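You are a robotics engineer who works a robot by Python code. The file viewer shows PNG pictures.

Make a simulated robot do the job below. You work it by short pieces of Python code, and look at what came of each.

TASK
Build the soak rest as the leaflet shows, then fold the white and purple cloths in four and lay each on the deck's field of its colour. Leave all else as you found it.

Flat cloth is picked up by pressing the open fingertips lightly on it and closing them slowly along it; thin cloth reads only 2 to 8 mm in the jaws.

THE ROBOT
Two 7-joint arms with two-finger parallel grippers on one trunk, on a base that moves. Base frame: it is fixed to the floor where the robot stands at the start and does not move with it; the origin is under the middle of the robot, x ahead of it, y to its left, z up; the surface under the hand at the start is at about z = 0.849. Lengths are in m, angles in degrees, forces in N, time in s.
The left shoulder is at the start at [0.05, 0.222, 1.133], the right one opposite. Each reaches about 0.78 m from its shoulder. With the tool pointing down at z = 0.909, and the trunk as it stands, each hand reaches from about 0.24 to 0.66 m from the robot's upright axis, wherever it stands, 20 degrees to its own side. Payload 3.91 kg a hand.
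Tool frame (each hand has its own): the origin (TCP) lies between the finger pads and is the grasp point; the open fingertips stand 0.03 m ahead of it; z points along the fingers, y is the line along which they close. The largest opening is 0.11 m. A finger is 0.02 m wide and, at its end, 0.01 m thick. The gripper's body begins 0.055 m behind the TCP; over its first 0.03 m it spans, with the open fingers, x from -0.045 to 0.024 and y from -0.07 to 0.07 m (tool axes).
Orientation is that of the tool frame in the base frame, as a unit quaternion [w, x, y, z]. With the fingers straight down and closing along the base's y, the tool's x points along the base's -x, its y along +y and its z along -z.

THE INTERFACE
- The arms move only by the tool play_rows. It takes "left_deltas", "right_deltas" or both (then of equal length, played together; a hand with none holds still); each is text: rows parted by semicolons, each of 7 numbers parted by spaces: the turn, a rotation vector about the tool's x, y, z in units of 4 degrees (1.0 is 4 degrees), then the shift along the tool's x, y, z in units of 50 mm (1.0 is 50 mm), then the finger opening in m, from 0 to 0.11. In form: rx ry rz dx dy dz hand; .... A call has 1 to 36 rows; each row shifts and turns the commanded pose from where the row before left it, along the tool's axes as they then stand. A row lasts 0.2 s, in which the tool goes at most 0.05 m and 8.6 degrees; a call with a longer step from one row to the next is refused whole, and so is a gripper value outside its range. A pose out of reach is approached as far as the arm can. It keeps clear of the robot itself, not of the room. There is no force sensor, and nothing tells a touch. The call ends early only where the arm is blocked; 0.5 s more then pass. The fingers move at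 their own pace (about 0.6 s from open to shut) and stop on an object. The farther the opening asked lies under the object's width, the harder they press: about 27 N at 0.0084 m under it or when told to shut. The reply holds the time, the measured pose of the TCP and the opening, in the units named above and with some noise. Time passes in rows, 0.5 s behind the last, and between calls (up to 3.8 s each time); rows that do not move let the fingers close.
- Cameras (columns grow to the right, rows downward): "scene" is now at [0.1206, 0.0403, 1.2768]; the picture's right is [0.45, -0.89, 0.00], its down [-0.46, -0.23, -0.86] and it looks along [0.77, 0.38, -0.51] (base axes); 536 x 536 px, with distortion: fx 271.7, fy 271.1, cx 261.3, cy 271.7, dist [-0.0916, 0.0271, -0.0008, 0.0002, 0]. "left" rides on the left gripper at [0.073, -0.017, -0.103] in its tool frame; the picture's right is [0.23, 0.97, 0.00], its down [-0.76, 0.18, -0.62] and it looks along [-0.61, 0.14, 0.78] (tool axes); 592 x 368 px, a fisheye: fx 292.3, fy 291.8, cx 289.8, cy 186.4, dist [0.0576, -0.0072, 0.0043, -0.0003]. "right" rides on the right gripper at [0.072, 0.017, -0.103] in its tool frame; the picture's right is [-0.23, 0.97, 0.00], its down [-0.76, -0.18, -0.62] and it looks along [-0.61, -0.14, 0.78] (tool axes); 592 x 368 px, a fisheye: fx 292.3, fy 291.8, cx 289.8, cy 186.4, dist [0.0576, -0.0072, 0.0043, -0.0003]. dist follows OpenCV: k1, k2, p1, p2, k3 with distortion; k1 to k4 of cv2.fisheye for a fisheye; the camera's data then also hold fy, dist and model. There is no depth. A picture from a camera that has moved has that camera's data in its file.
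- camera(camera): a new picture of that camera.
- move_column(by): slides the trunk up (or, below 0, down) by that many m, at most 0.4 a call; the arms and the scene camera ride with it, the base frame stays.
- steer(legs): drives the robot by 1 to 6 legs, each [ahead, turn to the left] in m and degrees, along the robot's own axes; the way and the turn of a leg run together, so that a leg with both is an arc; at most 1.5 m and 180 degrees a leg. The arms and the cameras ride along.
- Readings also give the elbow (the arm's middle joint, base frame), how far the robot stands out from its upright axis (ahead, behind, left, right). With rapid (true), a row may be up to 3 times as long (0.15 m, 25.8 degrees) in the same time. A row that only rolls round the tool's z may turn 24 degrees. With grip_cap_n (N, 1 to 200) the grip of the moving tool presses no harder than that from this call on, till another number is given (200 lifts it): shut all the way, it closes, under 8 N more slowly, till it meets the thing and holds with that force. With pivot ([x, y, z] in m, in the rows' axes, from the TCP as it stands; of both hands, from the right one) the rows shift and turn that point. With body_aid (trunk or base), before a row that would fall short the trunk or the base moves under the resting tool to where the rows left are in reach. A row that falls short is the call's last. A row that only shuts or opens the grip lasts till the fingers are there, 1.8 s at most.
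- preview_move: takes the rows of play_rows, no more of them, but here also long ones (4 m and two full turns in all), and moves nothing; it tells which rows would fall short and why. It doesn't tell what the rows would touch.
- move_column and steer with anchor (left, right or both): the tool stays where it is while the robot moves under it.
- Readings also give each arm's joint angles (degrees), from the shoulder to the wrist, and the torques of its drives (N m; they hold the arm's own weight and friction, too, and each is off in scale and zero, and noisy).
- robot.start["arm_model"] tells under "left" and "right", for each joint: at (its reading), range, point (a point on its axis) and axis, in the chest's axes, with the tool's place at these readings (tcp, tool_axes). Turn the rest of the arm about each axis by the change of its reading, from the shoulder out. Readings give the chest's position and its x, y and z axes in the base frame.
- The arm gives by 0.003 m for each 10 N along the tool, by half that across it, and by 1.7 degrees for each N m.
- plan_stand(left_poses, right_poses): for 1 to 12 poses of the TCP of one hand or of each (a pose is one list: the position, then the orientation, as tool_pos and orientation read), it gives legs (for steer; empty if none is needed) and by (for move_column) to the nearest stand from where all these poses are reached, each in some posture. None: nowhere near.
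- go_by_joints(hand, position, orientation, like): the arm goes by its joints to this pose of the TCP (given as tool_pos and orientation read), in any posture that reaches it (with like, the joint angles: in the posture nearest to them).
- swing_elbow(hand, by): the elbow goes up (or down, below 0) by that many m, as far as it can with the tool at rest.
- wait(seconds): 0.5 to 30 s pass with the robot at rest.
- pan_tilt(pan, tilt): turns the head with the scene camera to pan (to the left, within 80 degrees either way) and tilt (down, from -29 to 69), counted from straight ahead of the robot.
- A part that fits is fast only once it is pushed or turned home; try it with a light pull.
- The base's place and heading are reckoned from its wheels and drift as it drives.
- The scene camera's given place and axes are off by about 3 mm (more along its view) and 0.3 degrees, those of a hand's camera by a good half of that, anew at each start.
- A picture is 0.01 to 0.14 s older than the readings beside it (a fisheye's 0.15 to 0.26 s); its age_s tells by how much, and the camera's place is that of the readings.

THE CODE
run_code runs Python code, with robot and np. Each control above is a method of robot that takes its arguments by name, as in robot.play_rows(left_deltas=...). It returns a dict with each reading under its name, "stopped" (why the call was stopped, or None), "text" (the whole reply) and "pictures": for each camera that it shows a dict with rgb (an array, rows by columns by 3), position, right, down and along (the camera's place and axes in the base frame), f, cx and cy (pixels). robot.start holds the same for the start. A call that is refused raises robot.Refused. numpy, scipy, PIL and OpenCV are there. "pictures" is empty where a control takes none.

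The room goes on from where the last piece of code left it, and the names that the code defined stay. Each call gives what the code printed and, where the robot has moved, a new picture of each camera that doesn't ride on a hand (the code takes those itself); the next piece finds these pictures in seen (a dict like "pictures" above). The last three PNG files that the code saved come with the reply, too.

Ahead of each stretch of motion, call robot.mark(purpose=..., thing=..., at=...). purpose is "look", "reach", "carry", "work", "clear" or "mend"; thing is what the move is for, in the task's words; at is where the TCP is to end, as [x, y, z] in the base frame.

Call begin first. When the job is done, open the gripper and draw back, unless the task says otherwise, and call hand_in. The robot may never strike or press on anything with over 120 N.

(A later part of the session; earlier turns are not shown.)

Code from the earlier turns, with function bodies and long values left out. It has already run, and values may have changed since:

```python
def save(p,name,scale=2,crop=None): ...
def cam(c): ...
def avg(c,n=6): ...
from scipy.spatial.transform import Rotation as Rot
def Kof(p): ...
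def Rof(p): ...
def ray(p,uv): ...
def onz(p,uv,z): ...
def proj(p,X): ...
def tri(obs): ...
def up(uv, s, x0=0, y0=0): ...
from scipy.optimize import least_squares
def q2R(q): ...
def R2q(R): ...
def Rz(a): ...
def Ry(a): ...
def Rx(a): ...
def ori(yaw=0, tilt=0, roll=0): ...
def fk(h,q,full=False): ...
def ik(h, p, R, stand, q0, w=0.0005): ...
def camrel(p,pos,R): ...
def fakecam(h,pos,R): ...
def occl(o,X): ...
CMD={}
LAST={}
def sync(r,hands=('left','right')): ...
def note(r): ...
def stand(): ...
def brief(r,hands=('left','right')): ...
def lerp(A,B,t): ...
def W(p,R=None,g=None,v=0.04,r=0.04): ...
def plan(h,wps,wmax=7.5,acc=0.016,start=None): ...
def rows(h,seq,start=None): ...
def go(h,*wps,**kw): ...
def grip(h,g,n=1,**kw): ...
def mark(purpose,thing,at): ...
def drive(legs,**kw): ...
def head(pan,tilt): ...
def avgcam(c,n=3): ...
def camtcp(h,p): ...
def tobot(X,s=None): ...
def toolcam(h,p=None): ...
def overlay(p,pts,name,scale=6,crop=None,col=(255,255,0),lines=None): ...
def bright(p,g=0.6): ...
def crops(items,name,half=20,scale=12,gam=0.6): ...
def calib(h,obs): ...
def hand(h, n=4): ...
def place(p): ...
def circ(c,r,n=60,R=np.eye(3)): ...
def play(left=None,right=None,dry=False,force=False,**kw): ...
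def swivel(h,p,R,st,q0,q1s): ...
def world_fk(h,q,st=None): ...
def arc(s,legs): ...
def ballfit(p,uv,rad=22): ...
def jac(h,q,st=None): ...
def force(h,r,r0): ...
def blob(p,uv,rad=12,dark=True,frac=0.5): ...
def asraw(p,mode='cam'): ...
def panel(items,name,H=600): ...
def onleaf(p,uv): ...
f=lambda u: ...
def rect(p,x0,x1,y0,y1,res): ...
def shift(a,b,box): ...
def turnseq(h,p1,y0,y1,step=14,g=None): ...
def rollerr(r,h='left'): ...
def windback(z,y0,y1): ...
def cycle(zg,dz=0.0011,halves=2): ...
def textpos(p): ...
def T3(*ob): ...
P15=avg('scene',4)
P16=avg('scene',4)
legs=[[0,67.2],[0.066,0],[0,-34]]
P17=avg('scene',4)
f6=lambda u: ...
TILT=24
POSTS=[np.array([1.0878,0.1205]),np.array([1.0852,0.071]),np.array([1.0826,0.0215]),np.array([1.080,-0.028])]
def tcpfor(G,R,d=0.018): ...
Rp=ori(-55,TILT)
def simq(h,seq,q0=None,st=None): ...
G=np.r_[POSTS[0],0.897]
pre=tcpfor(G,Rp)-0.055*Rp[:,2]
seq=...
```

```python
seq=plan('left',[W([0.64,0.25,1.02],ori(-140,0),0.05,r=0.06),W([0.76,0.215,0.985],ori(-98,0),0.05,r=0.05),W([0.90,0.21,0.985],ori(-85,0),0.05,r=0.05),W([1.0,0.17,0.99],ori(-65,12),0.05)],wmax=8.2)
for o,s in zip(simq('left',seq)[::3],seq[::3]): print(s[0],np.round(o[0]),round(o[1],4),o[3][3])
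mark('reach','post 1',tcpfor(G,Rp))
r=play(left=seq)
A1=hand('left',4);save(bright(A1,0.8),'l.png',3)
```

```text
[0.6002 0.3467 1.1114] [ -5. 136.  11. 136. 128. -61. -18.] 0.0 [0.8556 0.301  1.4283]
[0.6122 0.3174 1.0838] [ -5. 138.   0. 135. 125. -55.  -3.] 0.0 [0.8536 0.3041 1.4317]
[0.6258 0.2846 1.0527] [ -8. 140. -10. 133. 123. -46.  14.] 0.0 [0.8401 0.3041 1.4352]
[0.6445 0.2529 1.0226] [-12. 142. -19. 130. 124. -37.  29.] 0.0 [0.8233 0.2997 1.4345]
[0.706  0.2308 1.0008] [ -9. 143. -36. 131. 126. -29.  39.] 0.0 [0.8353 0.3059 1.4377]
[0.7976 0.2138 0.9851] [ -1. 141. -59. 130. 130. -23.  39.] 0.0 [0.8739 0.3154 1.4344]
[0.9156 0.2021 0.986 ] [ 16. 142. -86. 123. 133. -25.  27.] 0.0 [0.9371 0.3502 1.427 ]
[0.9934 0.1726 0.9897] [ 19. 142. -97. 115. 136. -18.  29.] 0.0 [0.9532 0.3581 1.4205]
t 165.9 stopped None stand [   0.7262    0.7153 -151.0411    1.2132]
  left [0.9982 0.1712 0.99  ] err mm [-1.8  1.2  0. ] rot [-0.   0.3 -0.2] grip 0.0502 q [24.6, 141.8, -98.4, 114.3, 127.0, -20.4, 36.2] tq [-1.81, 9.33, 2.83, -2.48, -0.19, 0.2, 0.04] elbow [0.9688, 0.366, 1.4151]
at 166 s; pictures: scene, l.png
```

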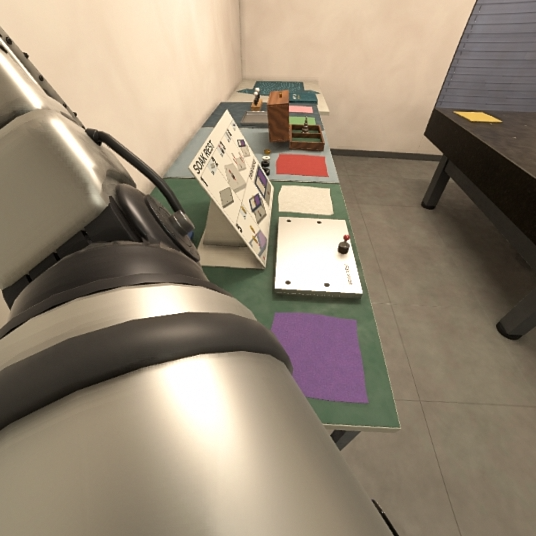

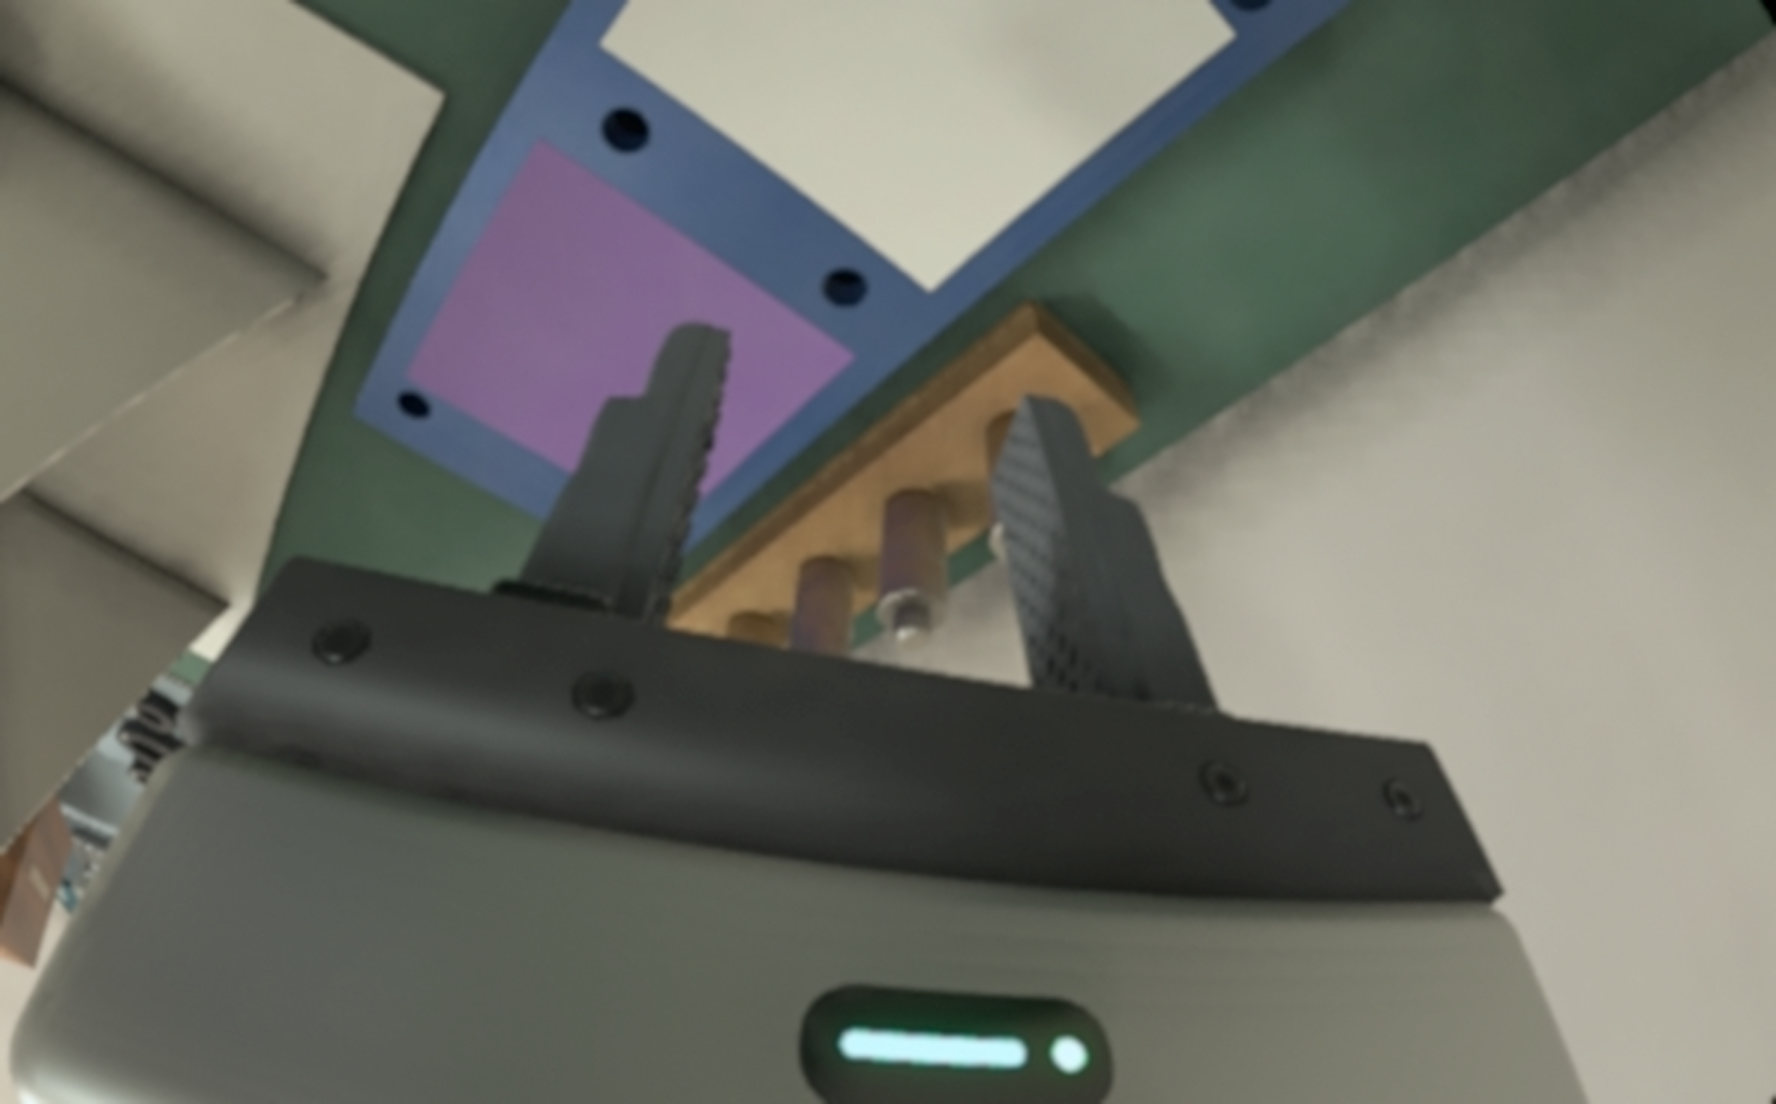

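```python
print(onz(A1,up((906,630),3),0.921),onz(A1,up((1776,35),3),0.849),onz(A1,up((1108,482),3),0.849))
Rp=ori(-45,12);G=np.r_[POSTS[0],0.897];pre=tcpfor(G,Rp)-0.055*Rp[:,2]
seq=plan('left',[W(pre,Rp,0.042)])
for o,s in zip(simq('left',seq)[::2],seq[::2]): print(s[0],np.round(o[0]),round(o[1],4),o[3][3])
r=play(left=seq)
A2=hand('left',4);save(bright(A2,0.8),'l.png',3)
```

```text
[1.0832 0.0745 0.921 ] [1.1591 0.3897 0.849 ] [1.1428 0.1162 0.849 ]
[1.0071 0.1665 0.988 ] [ 25. 141. -99. 113. 128. -21.  37.] 0.0 [0.9703 0.3651 1.4112]
[1.045  0.1473 0.9774] [  28.  137. -103.  103.  132.  -25.   39.] 0.0 [0.982  0.3527 1.3905]
[1.0726 0.1335 0.9696] [  30.  133. -105.   95.  136.  -28.   41.] 0.0 [0.9893 0.343  1.3734]
t 167.7 stopped None stand [   0.7259    0.7152 -151.0411    1.2132]
  left [1.0763 0.1314 0.9681] err mm [-0.8  0.2 -0.3] rot [-0.2  0.1 -0.2] grip 0.0426 q [31.6, 132.3, -106.1, 93.7, 135.4, -28.5, 41.3] tq [-2.69, 10.45, 2.88, -3.14, -0.18, 0.19, 0.01] elbow [0.9915, 0.3426, 1.3699]
at 168 s; pictures: scene, l.png
```

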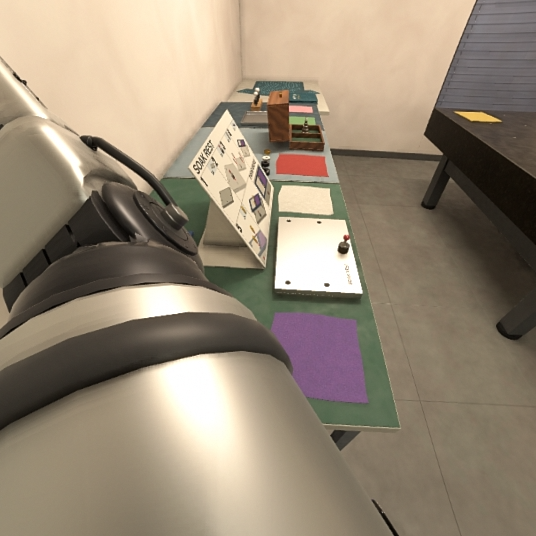

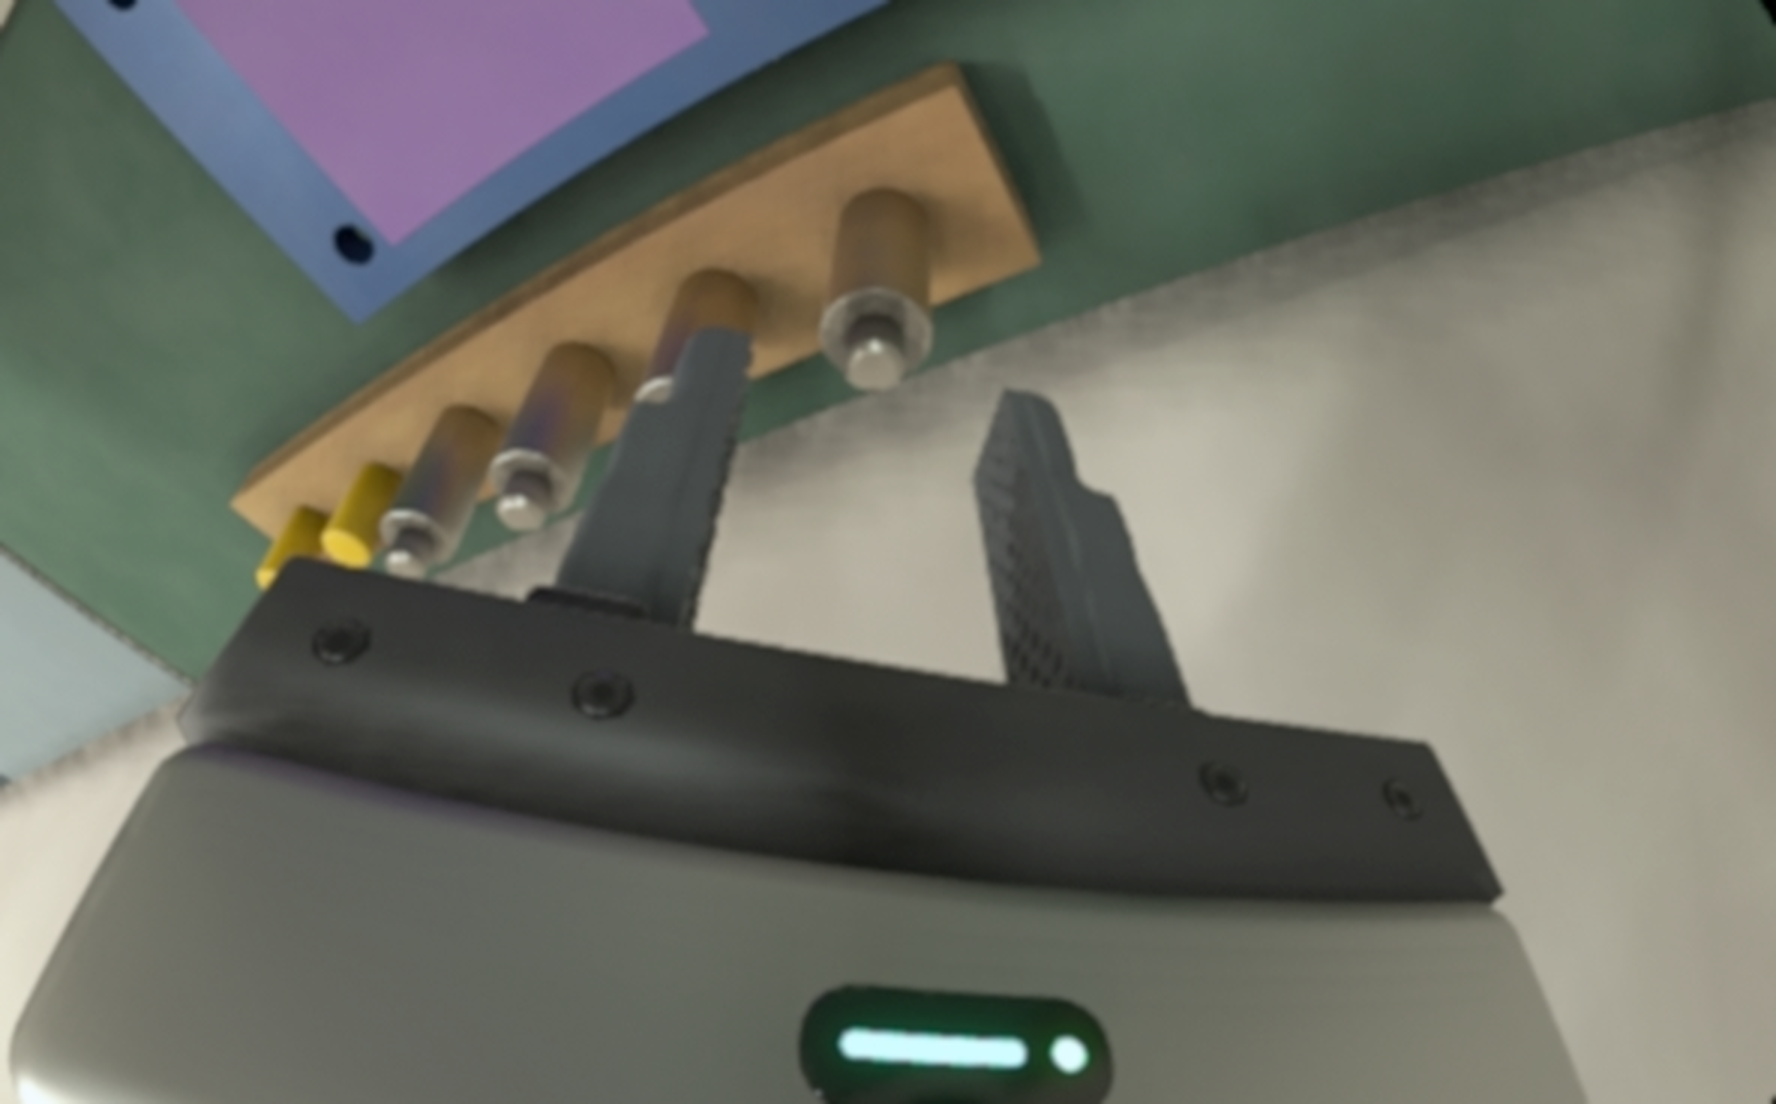

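```python
def TT(*ob): 
    X,e=tri([(p,up(u,3)) for p,u in ob]);print(X,e);return X
a=TT((A1,(1037,333)),(A2,(955,82)));b=TT((A1,(1141,424)),(A2,(1042,262)));c=TT((A1,(854,356)),(A2,(709,34)))
zr=(a[2]+b[2])/2
def cyl(p,c,z0,z1,r,R=np.eye(3)):
    return [proj(p,circ(np.array(c)+R@np.array([0,0,z]),r,R=R)) for z in (z0,z1)]
def postlines(p,c,R=np.eye(3),H=0.042,r=0.0105,rt=0.005,ht=0.010):
    return cyl(p,c,0,H,r,R)+cyl(p,c,H,H+ht,rt,R)
c1=onz(A2,up((876,331),3),zr+0.042);print(c1)
c3=onz(A2,up((526,477),3),zr+0.042);c4=onz(A2,up((413,533),3),zr+0.042);print(c3,c4,onz(A1,up((909,612),3),zr+0.042))
overlay(bright(A2,0.8),[],'z.png',8,(100,45,330,200),lines=sum([postlines(A2,[c[0],c[1],zr]) for c in (c1,c3,c4)],[]))
```

```text
[1.0567 0.1602 0.8825] [array([-0.7, -0.1]), array([0.9, 0.4])]
[1.105  0.1563 0.8793] [array([-0.8, -0.3]), array([1. , 0.6])]
[1.0213 0.1275 0.8904] [array([-0.1,  0. ]), array([0.1, 0. ])]
[1.0771 0.1305 0.9229]
[1.0689 0.0416 0.9229] [ 1.0658 -0.0026  0.9229] [1.0765 0.0842 0.9229]
at 168 s; pictures: z.png
```

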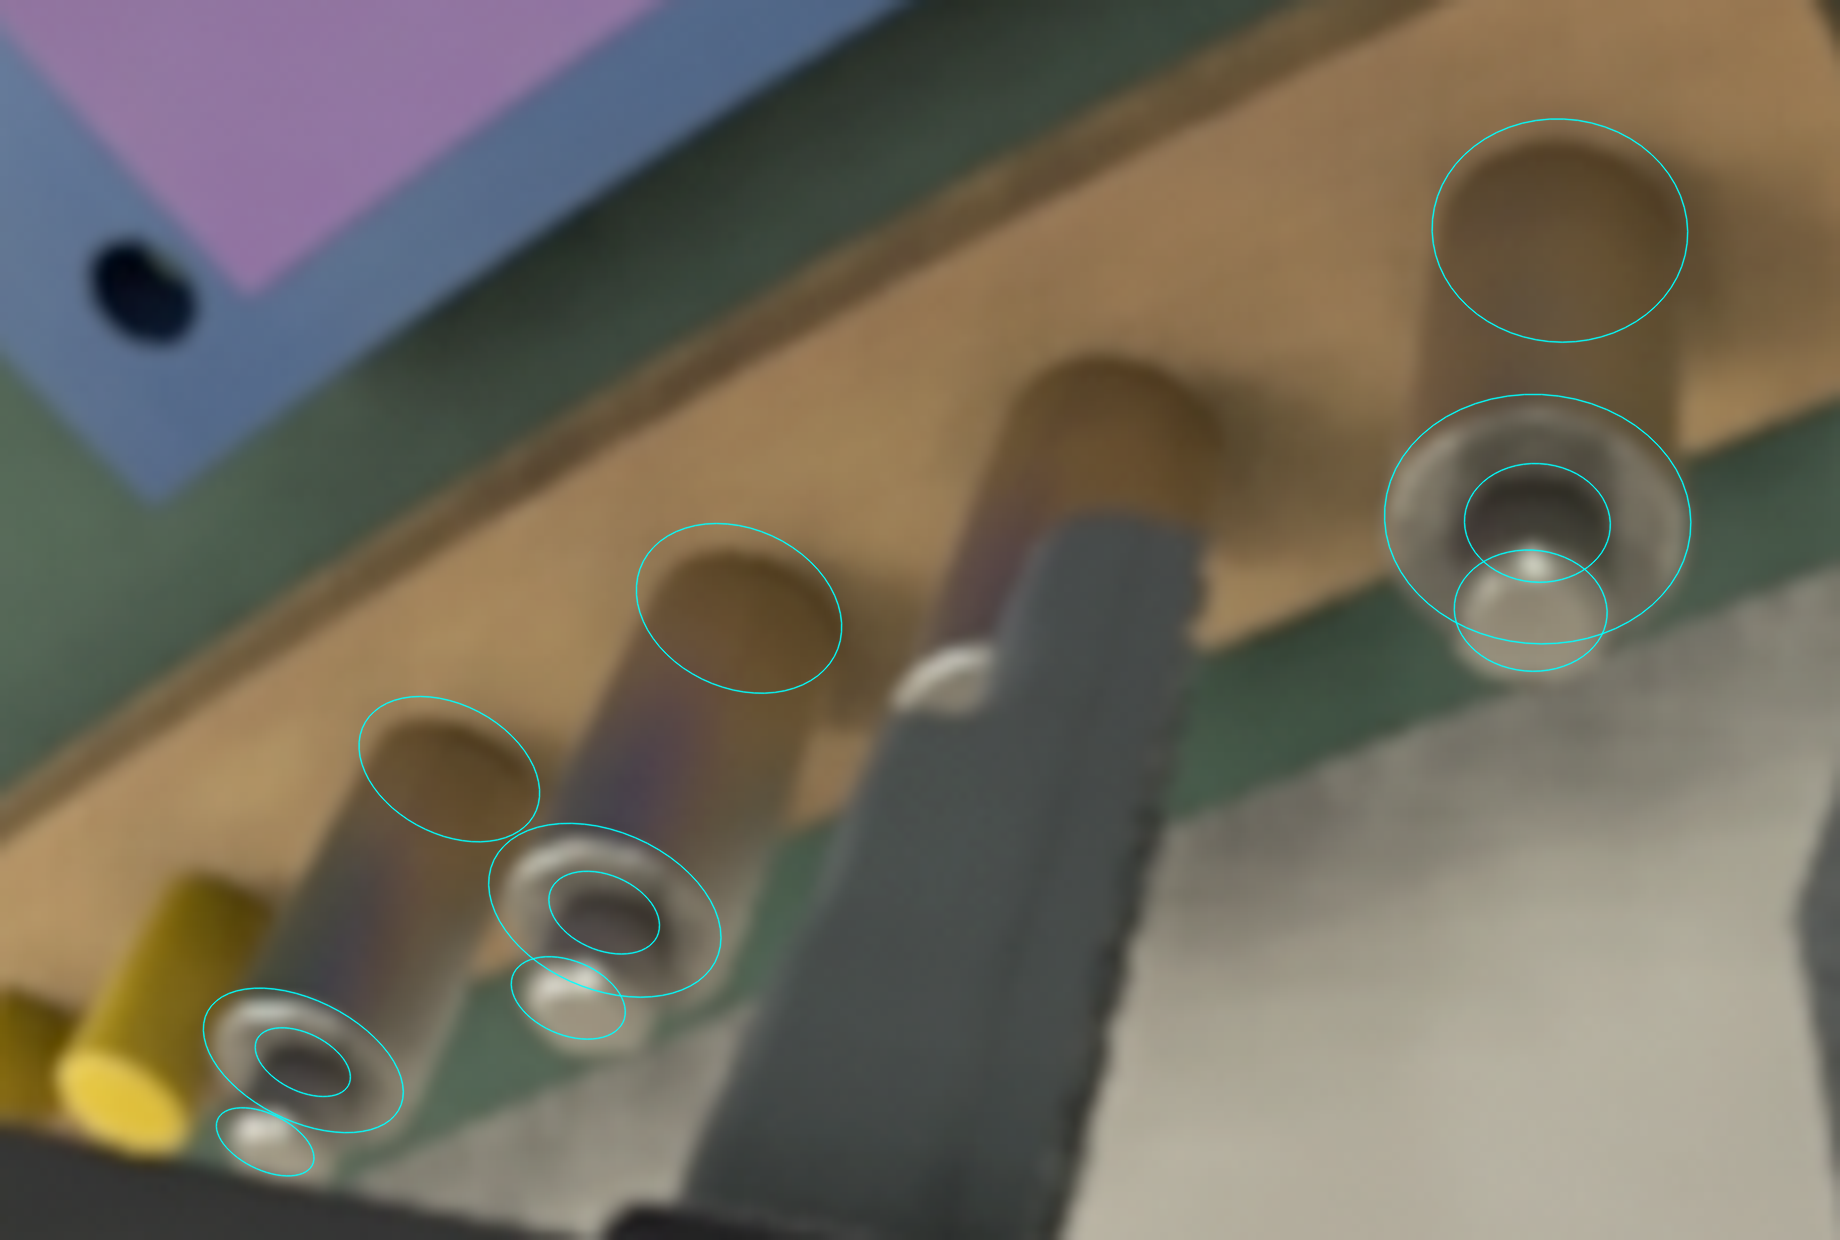

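```python
for n,p,us in (('A1',A1,[(854,356),(625,130),(844,287),(413,405),(354,415),(540,141),(600,45),(930,293),(1237,36),(406,378)]),('A2',A2,[(709,34),(353,244),(358,324),(391,246)])):
    print(n,p['position'],p['camtcp'][0]-p['cmd'][0],np.degrees(Rot.from_matrix(p['camtcp'][1]@p['cmd'][1].T).as_rotvec()))
    print(onz(p,[up(u,3) for u in us],0.877))
print(onz(P16,[f6(u) for u in [(360,568),(567,558),(392,589),(438,400),(275,843),(338,622),(268,825),(603,578),(420,413)]],0.877))
for z in (0.86,0.865,0.87,0.875):
    print(z,onz(A1,[up((1037,333),3),up((1141,424),3)],z)[:,:2].ravel(),onz(A2,[up((955,82),3),up((1042,262),3)],z)[:,:2].ravel(),onz(P16,[f6((256,668)),f6((122,688))],z)[:,:2].ravel())
print(onz(A1,up((1030,301),3),0.849),onz(A2,up((955,61),3),0.849),onz(P16,f6((150,715)),0.849))
```

```text
A1 [0.9474 0.247  1.0774] [0.     0.0003 0.    ] [ 0.0205  0.2861 -0.4222]
[[ 1.0266  0.119   0.877 ]
 [ 0.9413  0.1403  0.877 ]
 [ 1.0107  0.1358  0.877 ]
 [ 0.9227  0.0148  0.877 ]
 [ 0.9046 -0.004   0.877 ]
 [ 0.9242  0.1254  0.877 ]
 [ 0.9257  0.1561  0.877 ]
 [ 1.0295  0.1488  0.877 ]
 [ 1.0358  0.2492  0.877 ]
 [ 0.9172  0.025   0.877 ]]
A2 [1.0008 0.1851 1.0556] [ 0.0004 -0.      0.0008] [ 0.0252  0.0715 -0.1533]
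[[ 1.0229  0.1228  0.877 ]
 [ 1.0073  0.0151  0.877 ]
 [ 1.0237 -0.0058  0.877 ]
 [ 1.0147  0.0236  0.877 ]]
[[1.0263 0.1175 0.877 ]
 [0.9405 0.1392 0.877 ]
 [1.0104 0.1353 0.877 ]
 [1.0126 0.0079 0.877 ]
 [1.0293 0.2602 0.877 ]
 [1.029  0.1485 0.877 ]
 [1.0337 0.2507 0.877 ]
 [0.9245 0.1564 0.877 ]
 [1.0193 0.0154 0.877 ]]
0.86 [1.0698 0.1505 1.1213 0.1478] [1.0634 0.1565 1.1156 0.1527] [1.0701 0.1457 1.123  0.1403]
0.865 [1.067  0.1527 1.1173 0.1501] [1.0618 0.1573 1.1127 0.1535] [1.0662 0.1515 1.1184 0.1461]
0.87 [1.0642 0.155  1.1133 0.1524] [1.0602 0.158  1.1097 0.1544] [1.0622 0.1573 1.1139 0.152 ]
0.875 [1.0614 0.1572 1.1093 0.1547] [1.0586 0.1587 1.1068 0.1552] [1.0582 0.1631 1.1094 0.1579]
[1.066  0.1528 0.849 ] [1.0623 0.1575 0.849 ] [1.1167 0.1475 0.849 ]
at 168 s; pictures: none, as the robot has not moved
```

```python
A2b=hand('left',4)
print(A2['age_s'],A2b['age_s'],A2b['camtcp'][0]-A2b['cmd'][0])
for p in (A2,A2b): print(blob(p,up((353,244),3),12)[0])
tc=toolcam('left',A2b);g=0.042
overlay(bright(A2b),proj(tc,[[.01,s*g/2,0.03] for s in(-1,1)]),'z.png',6,(200,90,380,170))
r=note(robot.camera(camera='left'));print(r['text'])
print(world_fk('left',r['left_joint angles'])[0],np.degrees(Rot.from_matrix(world_fk('left',r['left_joint angles'])[1]@CMD['left'][1].T).as_rotvec()))
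```

```text
0.187 0.187 [ 0.0004 -0.      0.0008]
[117.3617  81.1462]
[117.3482  81.1734]
taken
Traceback (most recent call last):
  File "code71", line 7, in <module>
    print(world_fk('left',r['left_joint angles'])[0],np.degrees(Rot.from_matrix(world_fk('left',r['left_joint angles'])[1]@CMD['left'][1].T).as_rotvec()))
                          ~^^^^^^^^^^^^^^^^^^^^^
KeyError: 'left_joint angles'
at 168 s; pictures: z.png
```

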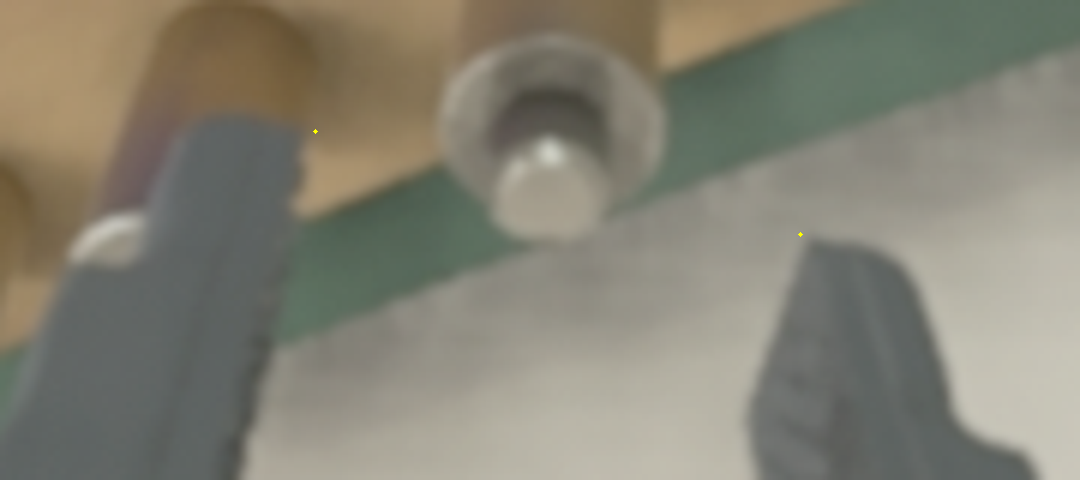

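```python
r=note(robot.wait(seconds=0.5));brief(r,['left'])
A2b=hand('left',4)
print(A2b['age_s'],A2b['camtcp'][0]-A2b['cmd'][0])
for p in (A2,A2b): print(blob(p,up((353,244),3),12)[0])
overlay(bright(A2b),proj(tc,[[.01,s*g/2,0.03] for s in(-1,1)]),'z.png',6,(200,90,380,170))
print(world_fk('left',r['left_joint angles'])[0]-CMD['left'][0],np.degrees(Rot.from_matrix(world_fk('left',r['left_joint angles'])[1]@CMD['left'][1].T).as_rotvec()))
```

```text
t 168.2 stopped None stand [   0.7259    0.7152 -151.0411    1.2132]
  left [1.0763 0.1313 0.9682] err mm [-0.8  0.1 -0.2] rot [-0.2  0.1 -0.2] grip 0.0426 q [31.6, 132.4, -106.0, 93.7, 135.4, -28.4, 41.3] tq [-2.64, 10.37, 2.68, -3.4, -0.09, 0.14, -0.02] elbow [0.9915, 0.3426, 1.3699]
0.165 [ 0.0004 -0.0001  0.001 ]
[117.3617  81.1462]
[117.4719  81.2014]
[-0.0009 -0.0009 -0.0006] [-0.2054  0.2123 -0.1224]
at 168 s; pictures: scene, z.png
```

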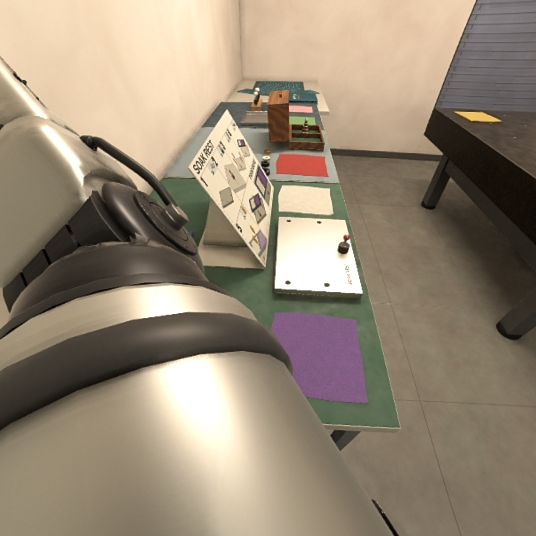

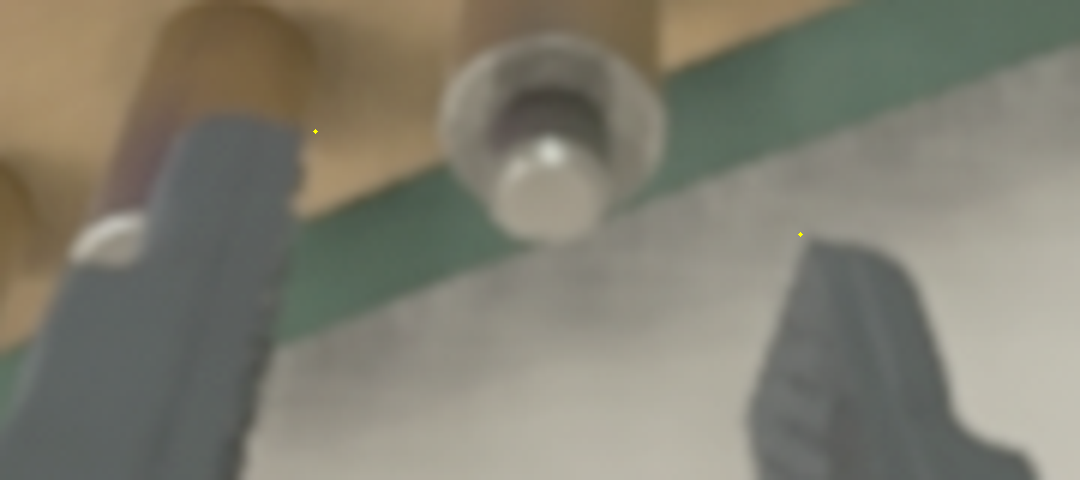

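```python
def pert(p,d):
    q=dict(p);q['position']=p['position']+d[:3];M=Rot.from_rotvec(d[3:6]).as_matrix()@Rof(p);q['right'],q['down'],q['along']=M.T;return q
# deck frame: u across (front->back), v along (right->left)
names=['cx','cy','th','hm','fu','f0','f1','du','dv']
def deckpts(x):
    cx,cy,th,hm,fu,f0,f1,du,dv=x[:9];hu,hv=0.045,0.1263
    L={'hFR':(-hu,-hv),'hBR':(hu,-hv),'hBL':(hu,hv),'hFL':(-hu,hv),'mF':(-hm,0),'mB':(hm,0),'pFi':(-fu,-f0),'pBi':(fu,-f0),'pFo':(-fu,-f1),'pBo':(fu,-f1),'wFi':(-fu,f0),'wBi':(fu,f0),'wBo':(fu,f1),'wFo':(-fu,f1),'cFR':(-du,-dv),'cBR':(du,-dv),'cBL':(du,dv),'cFL':(-du,dv)}
    return {k:np.array([cx,cy,0.877])+Rz(th)@np.array([u,v,0]) for k,(u,v) in L.items()}
O1={'pBi':(854,356),'mF':(625,130),'mB':(844,287),'hFR':(413,405),'cFR':(354,415),'pFi':(540,141),'wFi':(600,45),'wBi':(930,293),'wBo':(1237,36),'pFo':(406,378)}
O2={'pBi':(709,34),'hBR':(353,244),'cBR':(358,324),'pBo':(391,246)}
def res(x):
    D=deckpts(x);a=pert(A1,x[9:15]*1e-3);b=pert(A2,x[15:21]*1e-3)
    r=[proj(a,D[k])-up(u,3) for k,u in O1.items()]+[proj(b,D[k])-up(u,3) for k,u in O2.items()]
    rk=[np.r_[x[21:23],x[25]],np.r_[x[23:25],x[25]]]
    r+=[proj(a,rk[0])-up((1037,333),3),proj(a,rk[1])-up((1141,424),3),proj(b,rk[0])-up((955,82),3),proj(b,rk[1])-up((1042,262),3)]
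    return np.r_[np.concatenate(r)/0.5,x[9:12]/3,x[12:15]/10,x[15:18]/3,x[18:21]/10]
s=least_squares(res,np.r_[0.976,0.138,-3.7,0.035,0.052,0.015,0.115,0.061,0.145,np.zeros(12),1.064,0.155,1.113,0.152,0.87])
print(s.x[:9]);print(s.x[9:15],s.x[15:21],s.x[21:]);print(np.round(s.fun[:36]*0.5,1))
```

```text
[ 0.9747  0.1384 -4.1947  0.0351  0.0519  0.0153  0.1163  0.0629  0.1461]
[-1.7473  1.3314  1.1403  1.5959 -2.3682 -5.4171] [ 1.7472 -1.3313  1.9272 -6.9851 -1.1008  5.0043] [1.0633 0.1552 1.1136 0.1519 0.8691]
[ 0.2  0.2  0.1  0.7  0.   0.8  0.5  0.3 -0.4 -0.4 -0.2 -0.6  0.2  0.2 -0.3 -0.7  0.1 -0.3 -0.2 -0.2 -0.1 -0.1 -0.2  0.3 -0.3 -0.2  0.5  0.  -0.1 -0.2 -0.
  0.3  0.   0.2  0.1 -0.2]
at 168 s; pictures: none, as the robot has not moved
```

```python
zr=0.869
def fitpost(p,pts,x0,fixH=None):
    # pts: base front edge, shoulder centre, shoulder left, shoulder right, tenon top centre
    pass
H=0.045
c1=onz(A2,up((876,332),3),zr+H);c3=onz(A2,up((527,479),3),zr+H);c4=onz(A2,up((414,536),3),zr+H);print(c1,c3,c4)
overlay(bright(A2,0.8),[],'z.png',8,(100,45,330,200),lines=sum([postlines(A2,[c[0],c[1],zr],H=H,r=0.011,rt=0.0055,ht=0.011) for c in (c1,c3,c4)],[]))
```

```text
[1.0824 0.1267 0.914 ] [1.074  0.0317 0.914 ] [ 1.071 -0.016  0.914]
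at 168 s; pictures: z.png
```

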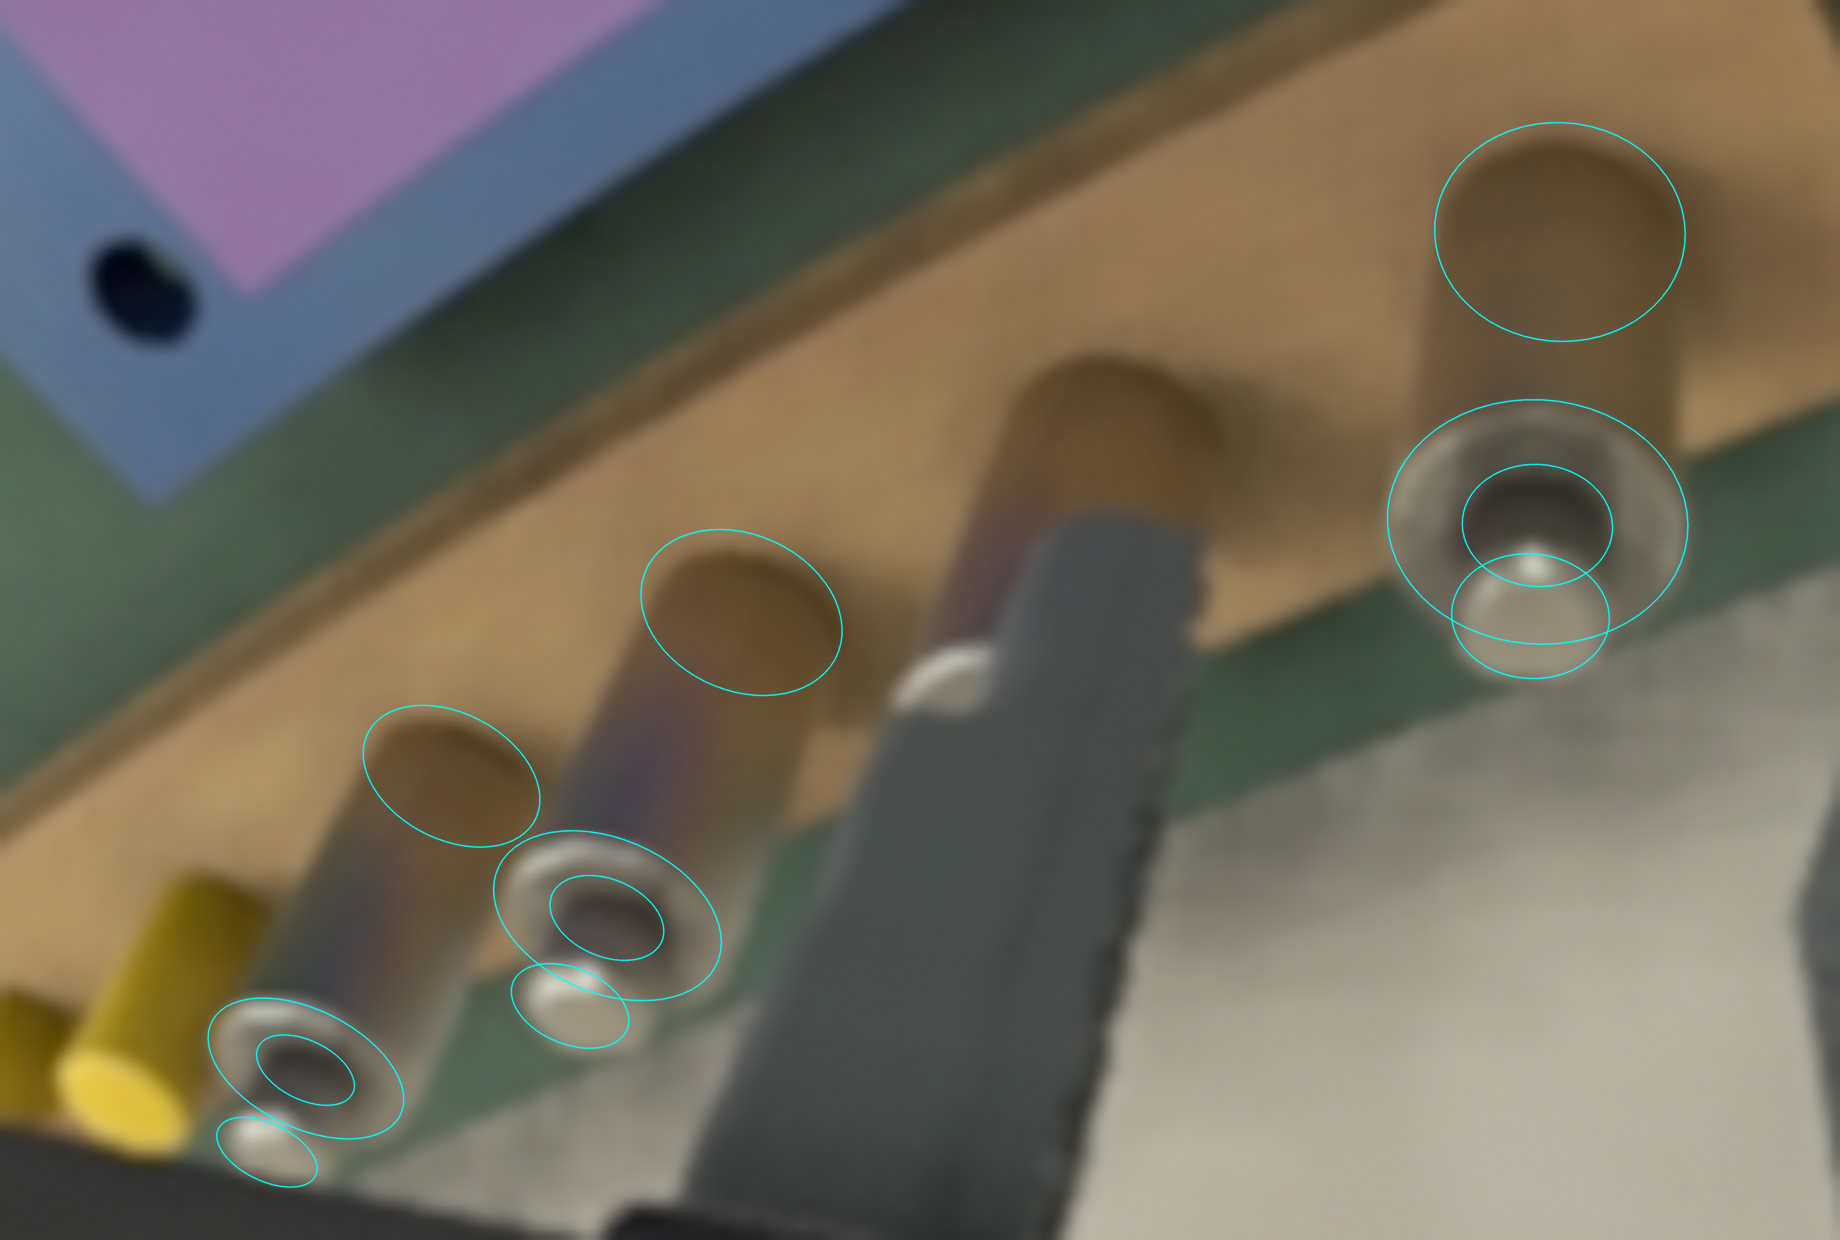

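```python
G=np.array([1.0838,0.1255,0.896]);tg=tcpfor(G,Rp)
mark('reach','post 1',tg)
r=go('left',W(tg+[0,0,0.035]-0.003*Rp[:,2],None,0.04,r=0.015),W(tg,None,0.038,v=0.02))
A3=hand('left',4)
H=0.0425
overlay(bright(A3,0.8),[],'z.png',8,(200,70,380,230),lines=postlines(A3,[G[0],G[1],zr],H=H,r=0.011,rt=0.0055,ht=0.011))
```

```text
t 169.6 stopped None stand [   0.726     0.7151 -151.0411    1.2132]
  left [1.0794 0.1279 0.9129] err mm [-1.8 -0.2 -0.7] rot [-0.2  0.1 -0.2] grip 0.0386 q [35.6, 123.8, -112.8, 89.1, 135.0, -22.9, 42.2] tq [-2.65, 9.78, 2.64, -2.8, -0.14, 0.2, 0.03] elbow [0.9958, 0.3175, 1.3289]
at 170 s; pictures: scene, z.png
```

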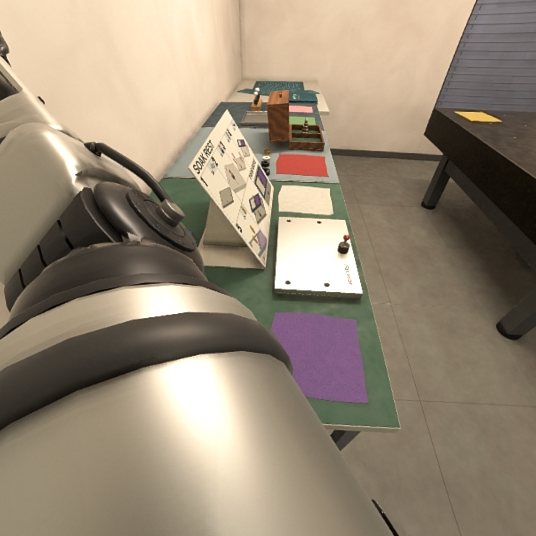

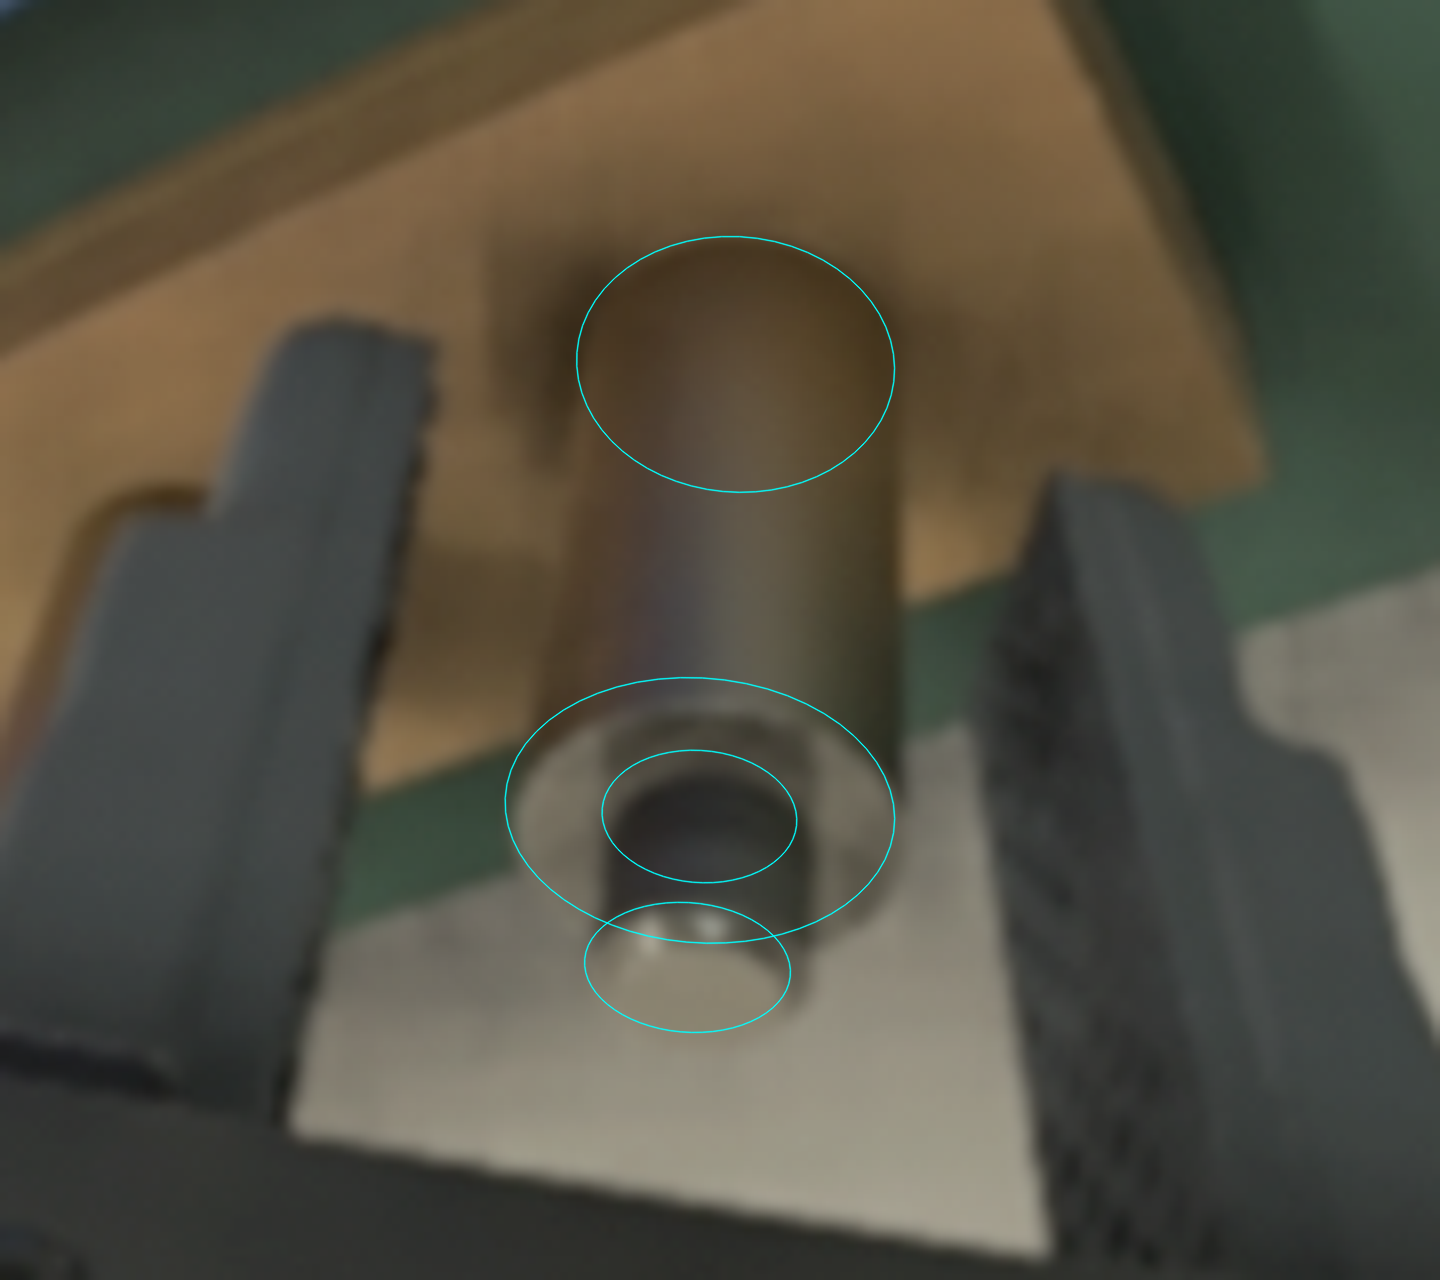

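```python
tg2=tg+0.0005*Rp[:,1]
r=play(left=[(tg2,Rp,0.038),(tg2,Rp,0.0)])
A4=hand('left',4)
mark('carry','post 1',[0.638,0.182,0.914])
r=go('left',W(tg2+[0,0,0.018],v=0.008,r=0.004),W(tg2+[0,0,0.05],v=0.03))
A5=hand('left',6)
panel([(A4,(220,50,360,230),0.7),(A5,(220,50,360,230),0.7)],'z.png',1100)
```

```text
t 170.3 stopped None stand [   0.7259    0.7152 -151.0411    1.2132]
  left [1.0804 0.1271 0.9124] err mm [-1.1 -1.4 -1.2] rot [-0.2  0.1 -0.2] grip 0.0213 q [35.8, 123.8, -113.0, 88.9, 135.0, -23.0, 42.0] tq [-2.64, 10.14, 2.41, -3.26, -0.1, 0.16, 0.0] elbow [0.9969, 0.3177, 1.331]
t 171.8 stopped None stand [   0.726     0.7149 -151.0411    1.2129]
  left [1.0815 0.1292 0.9638] err mm [-0.   0.7  0.2] rot [-0.1  0.1 -0.2] grip 0.0213 q [31.9, 131.4, -106.9, 92.3, 136.7, -28.4, 39.9] tq [-2.11, 10.71, 3.14, -3.85, -0.11, 0.1, -0.07] elbow [0.9925, 0.3367, 1.3654]
at 172 s; pictures: scene, z.png
```

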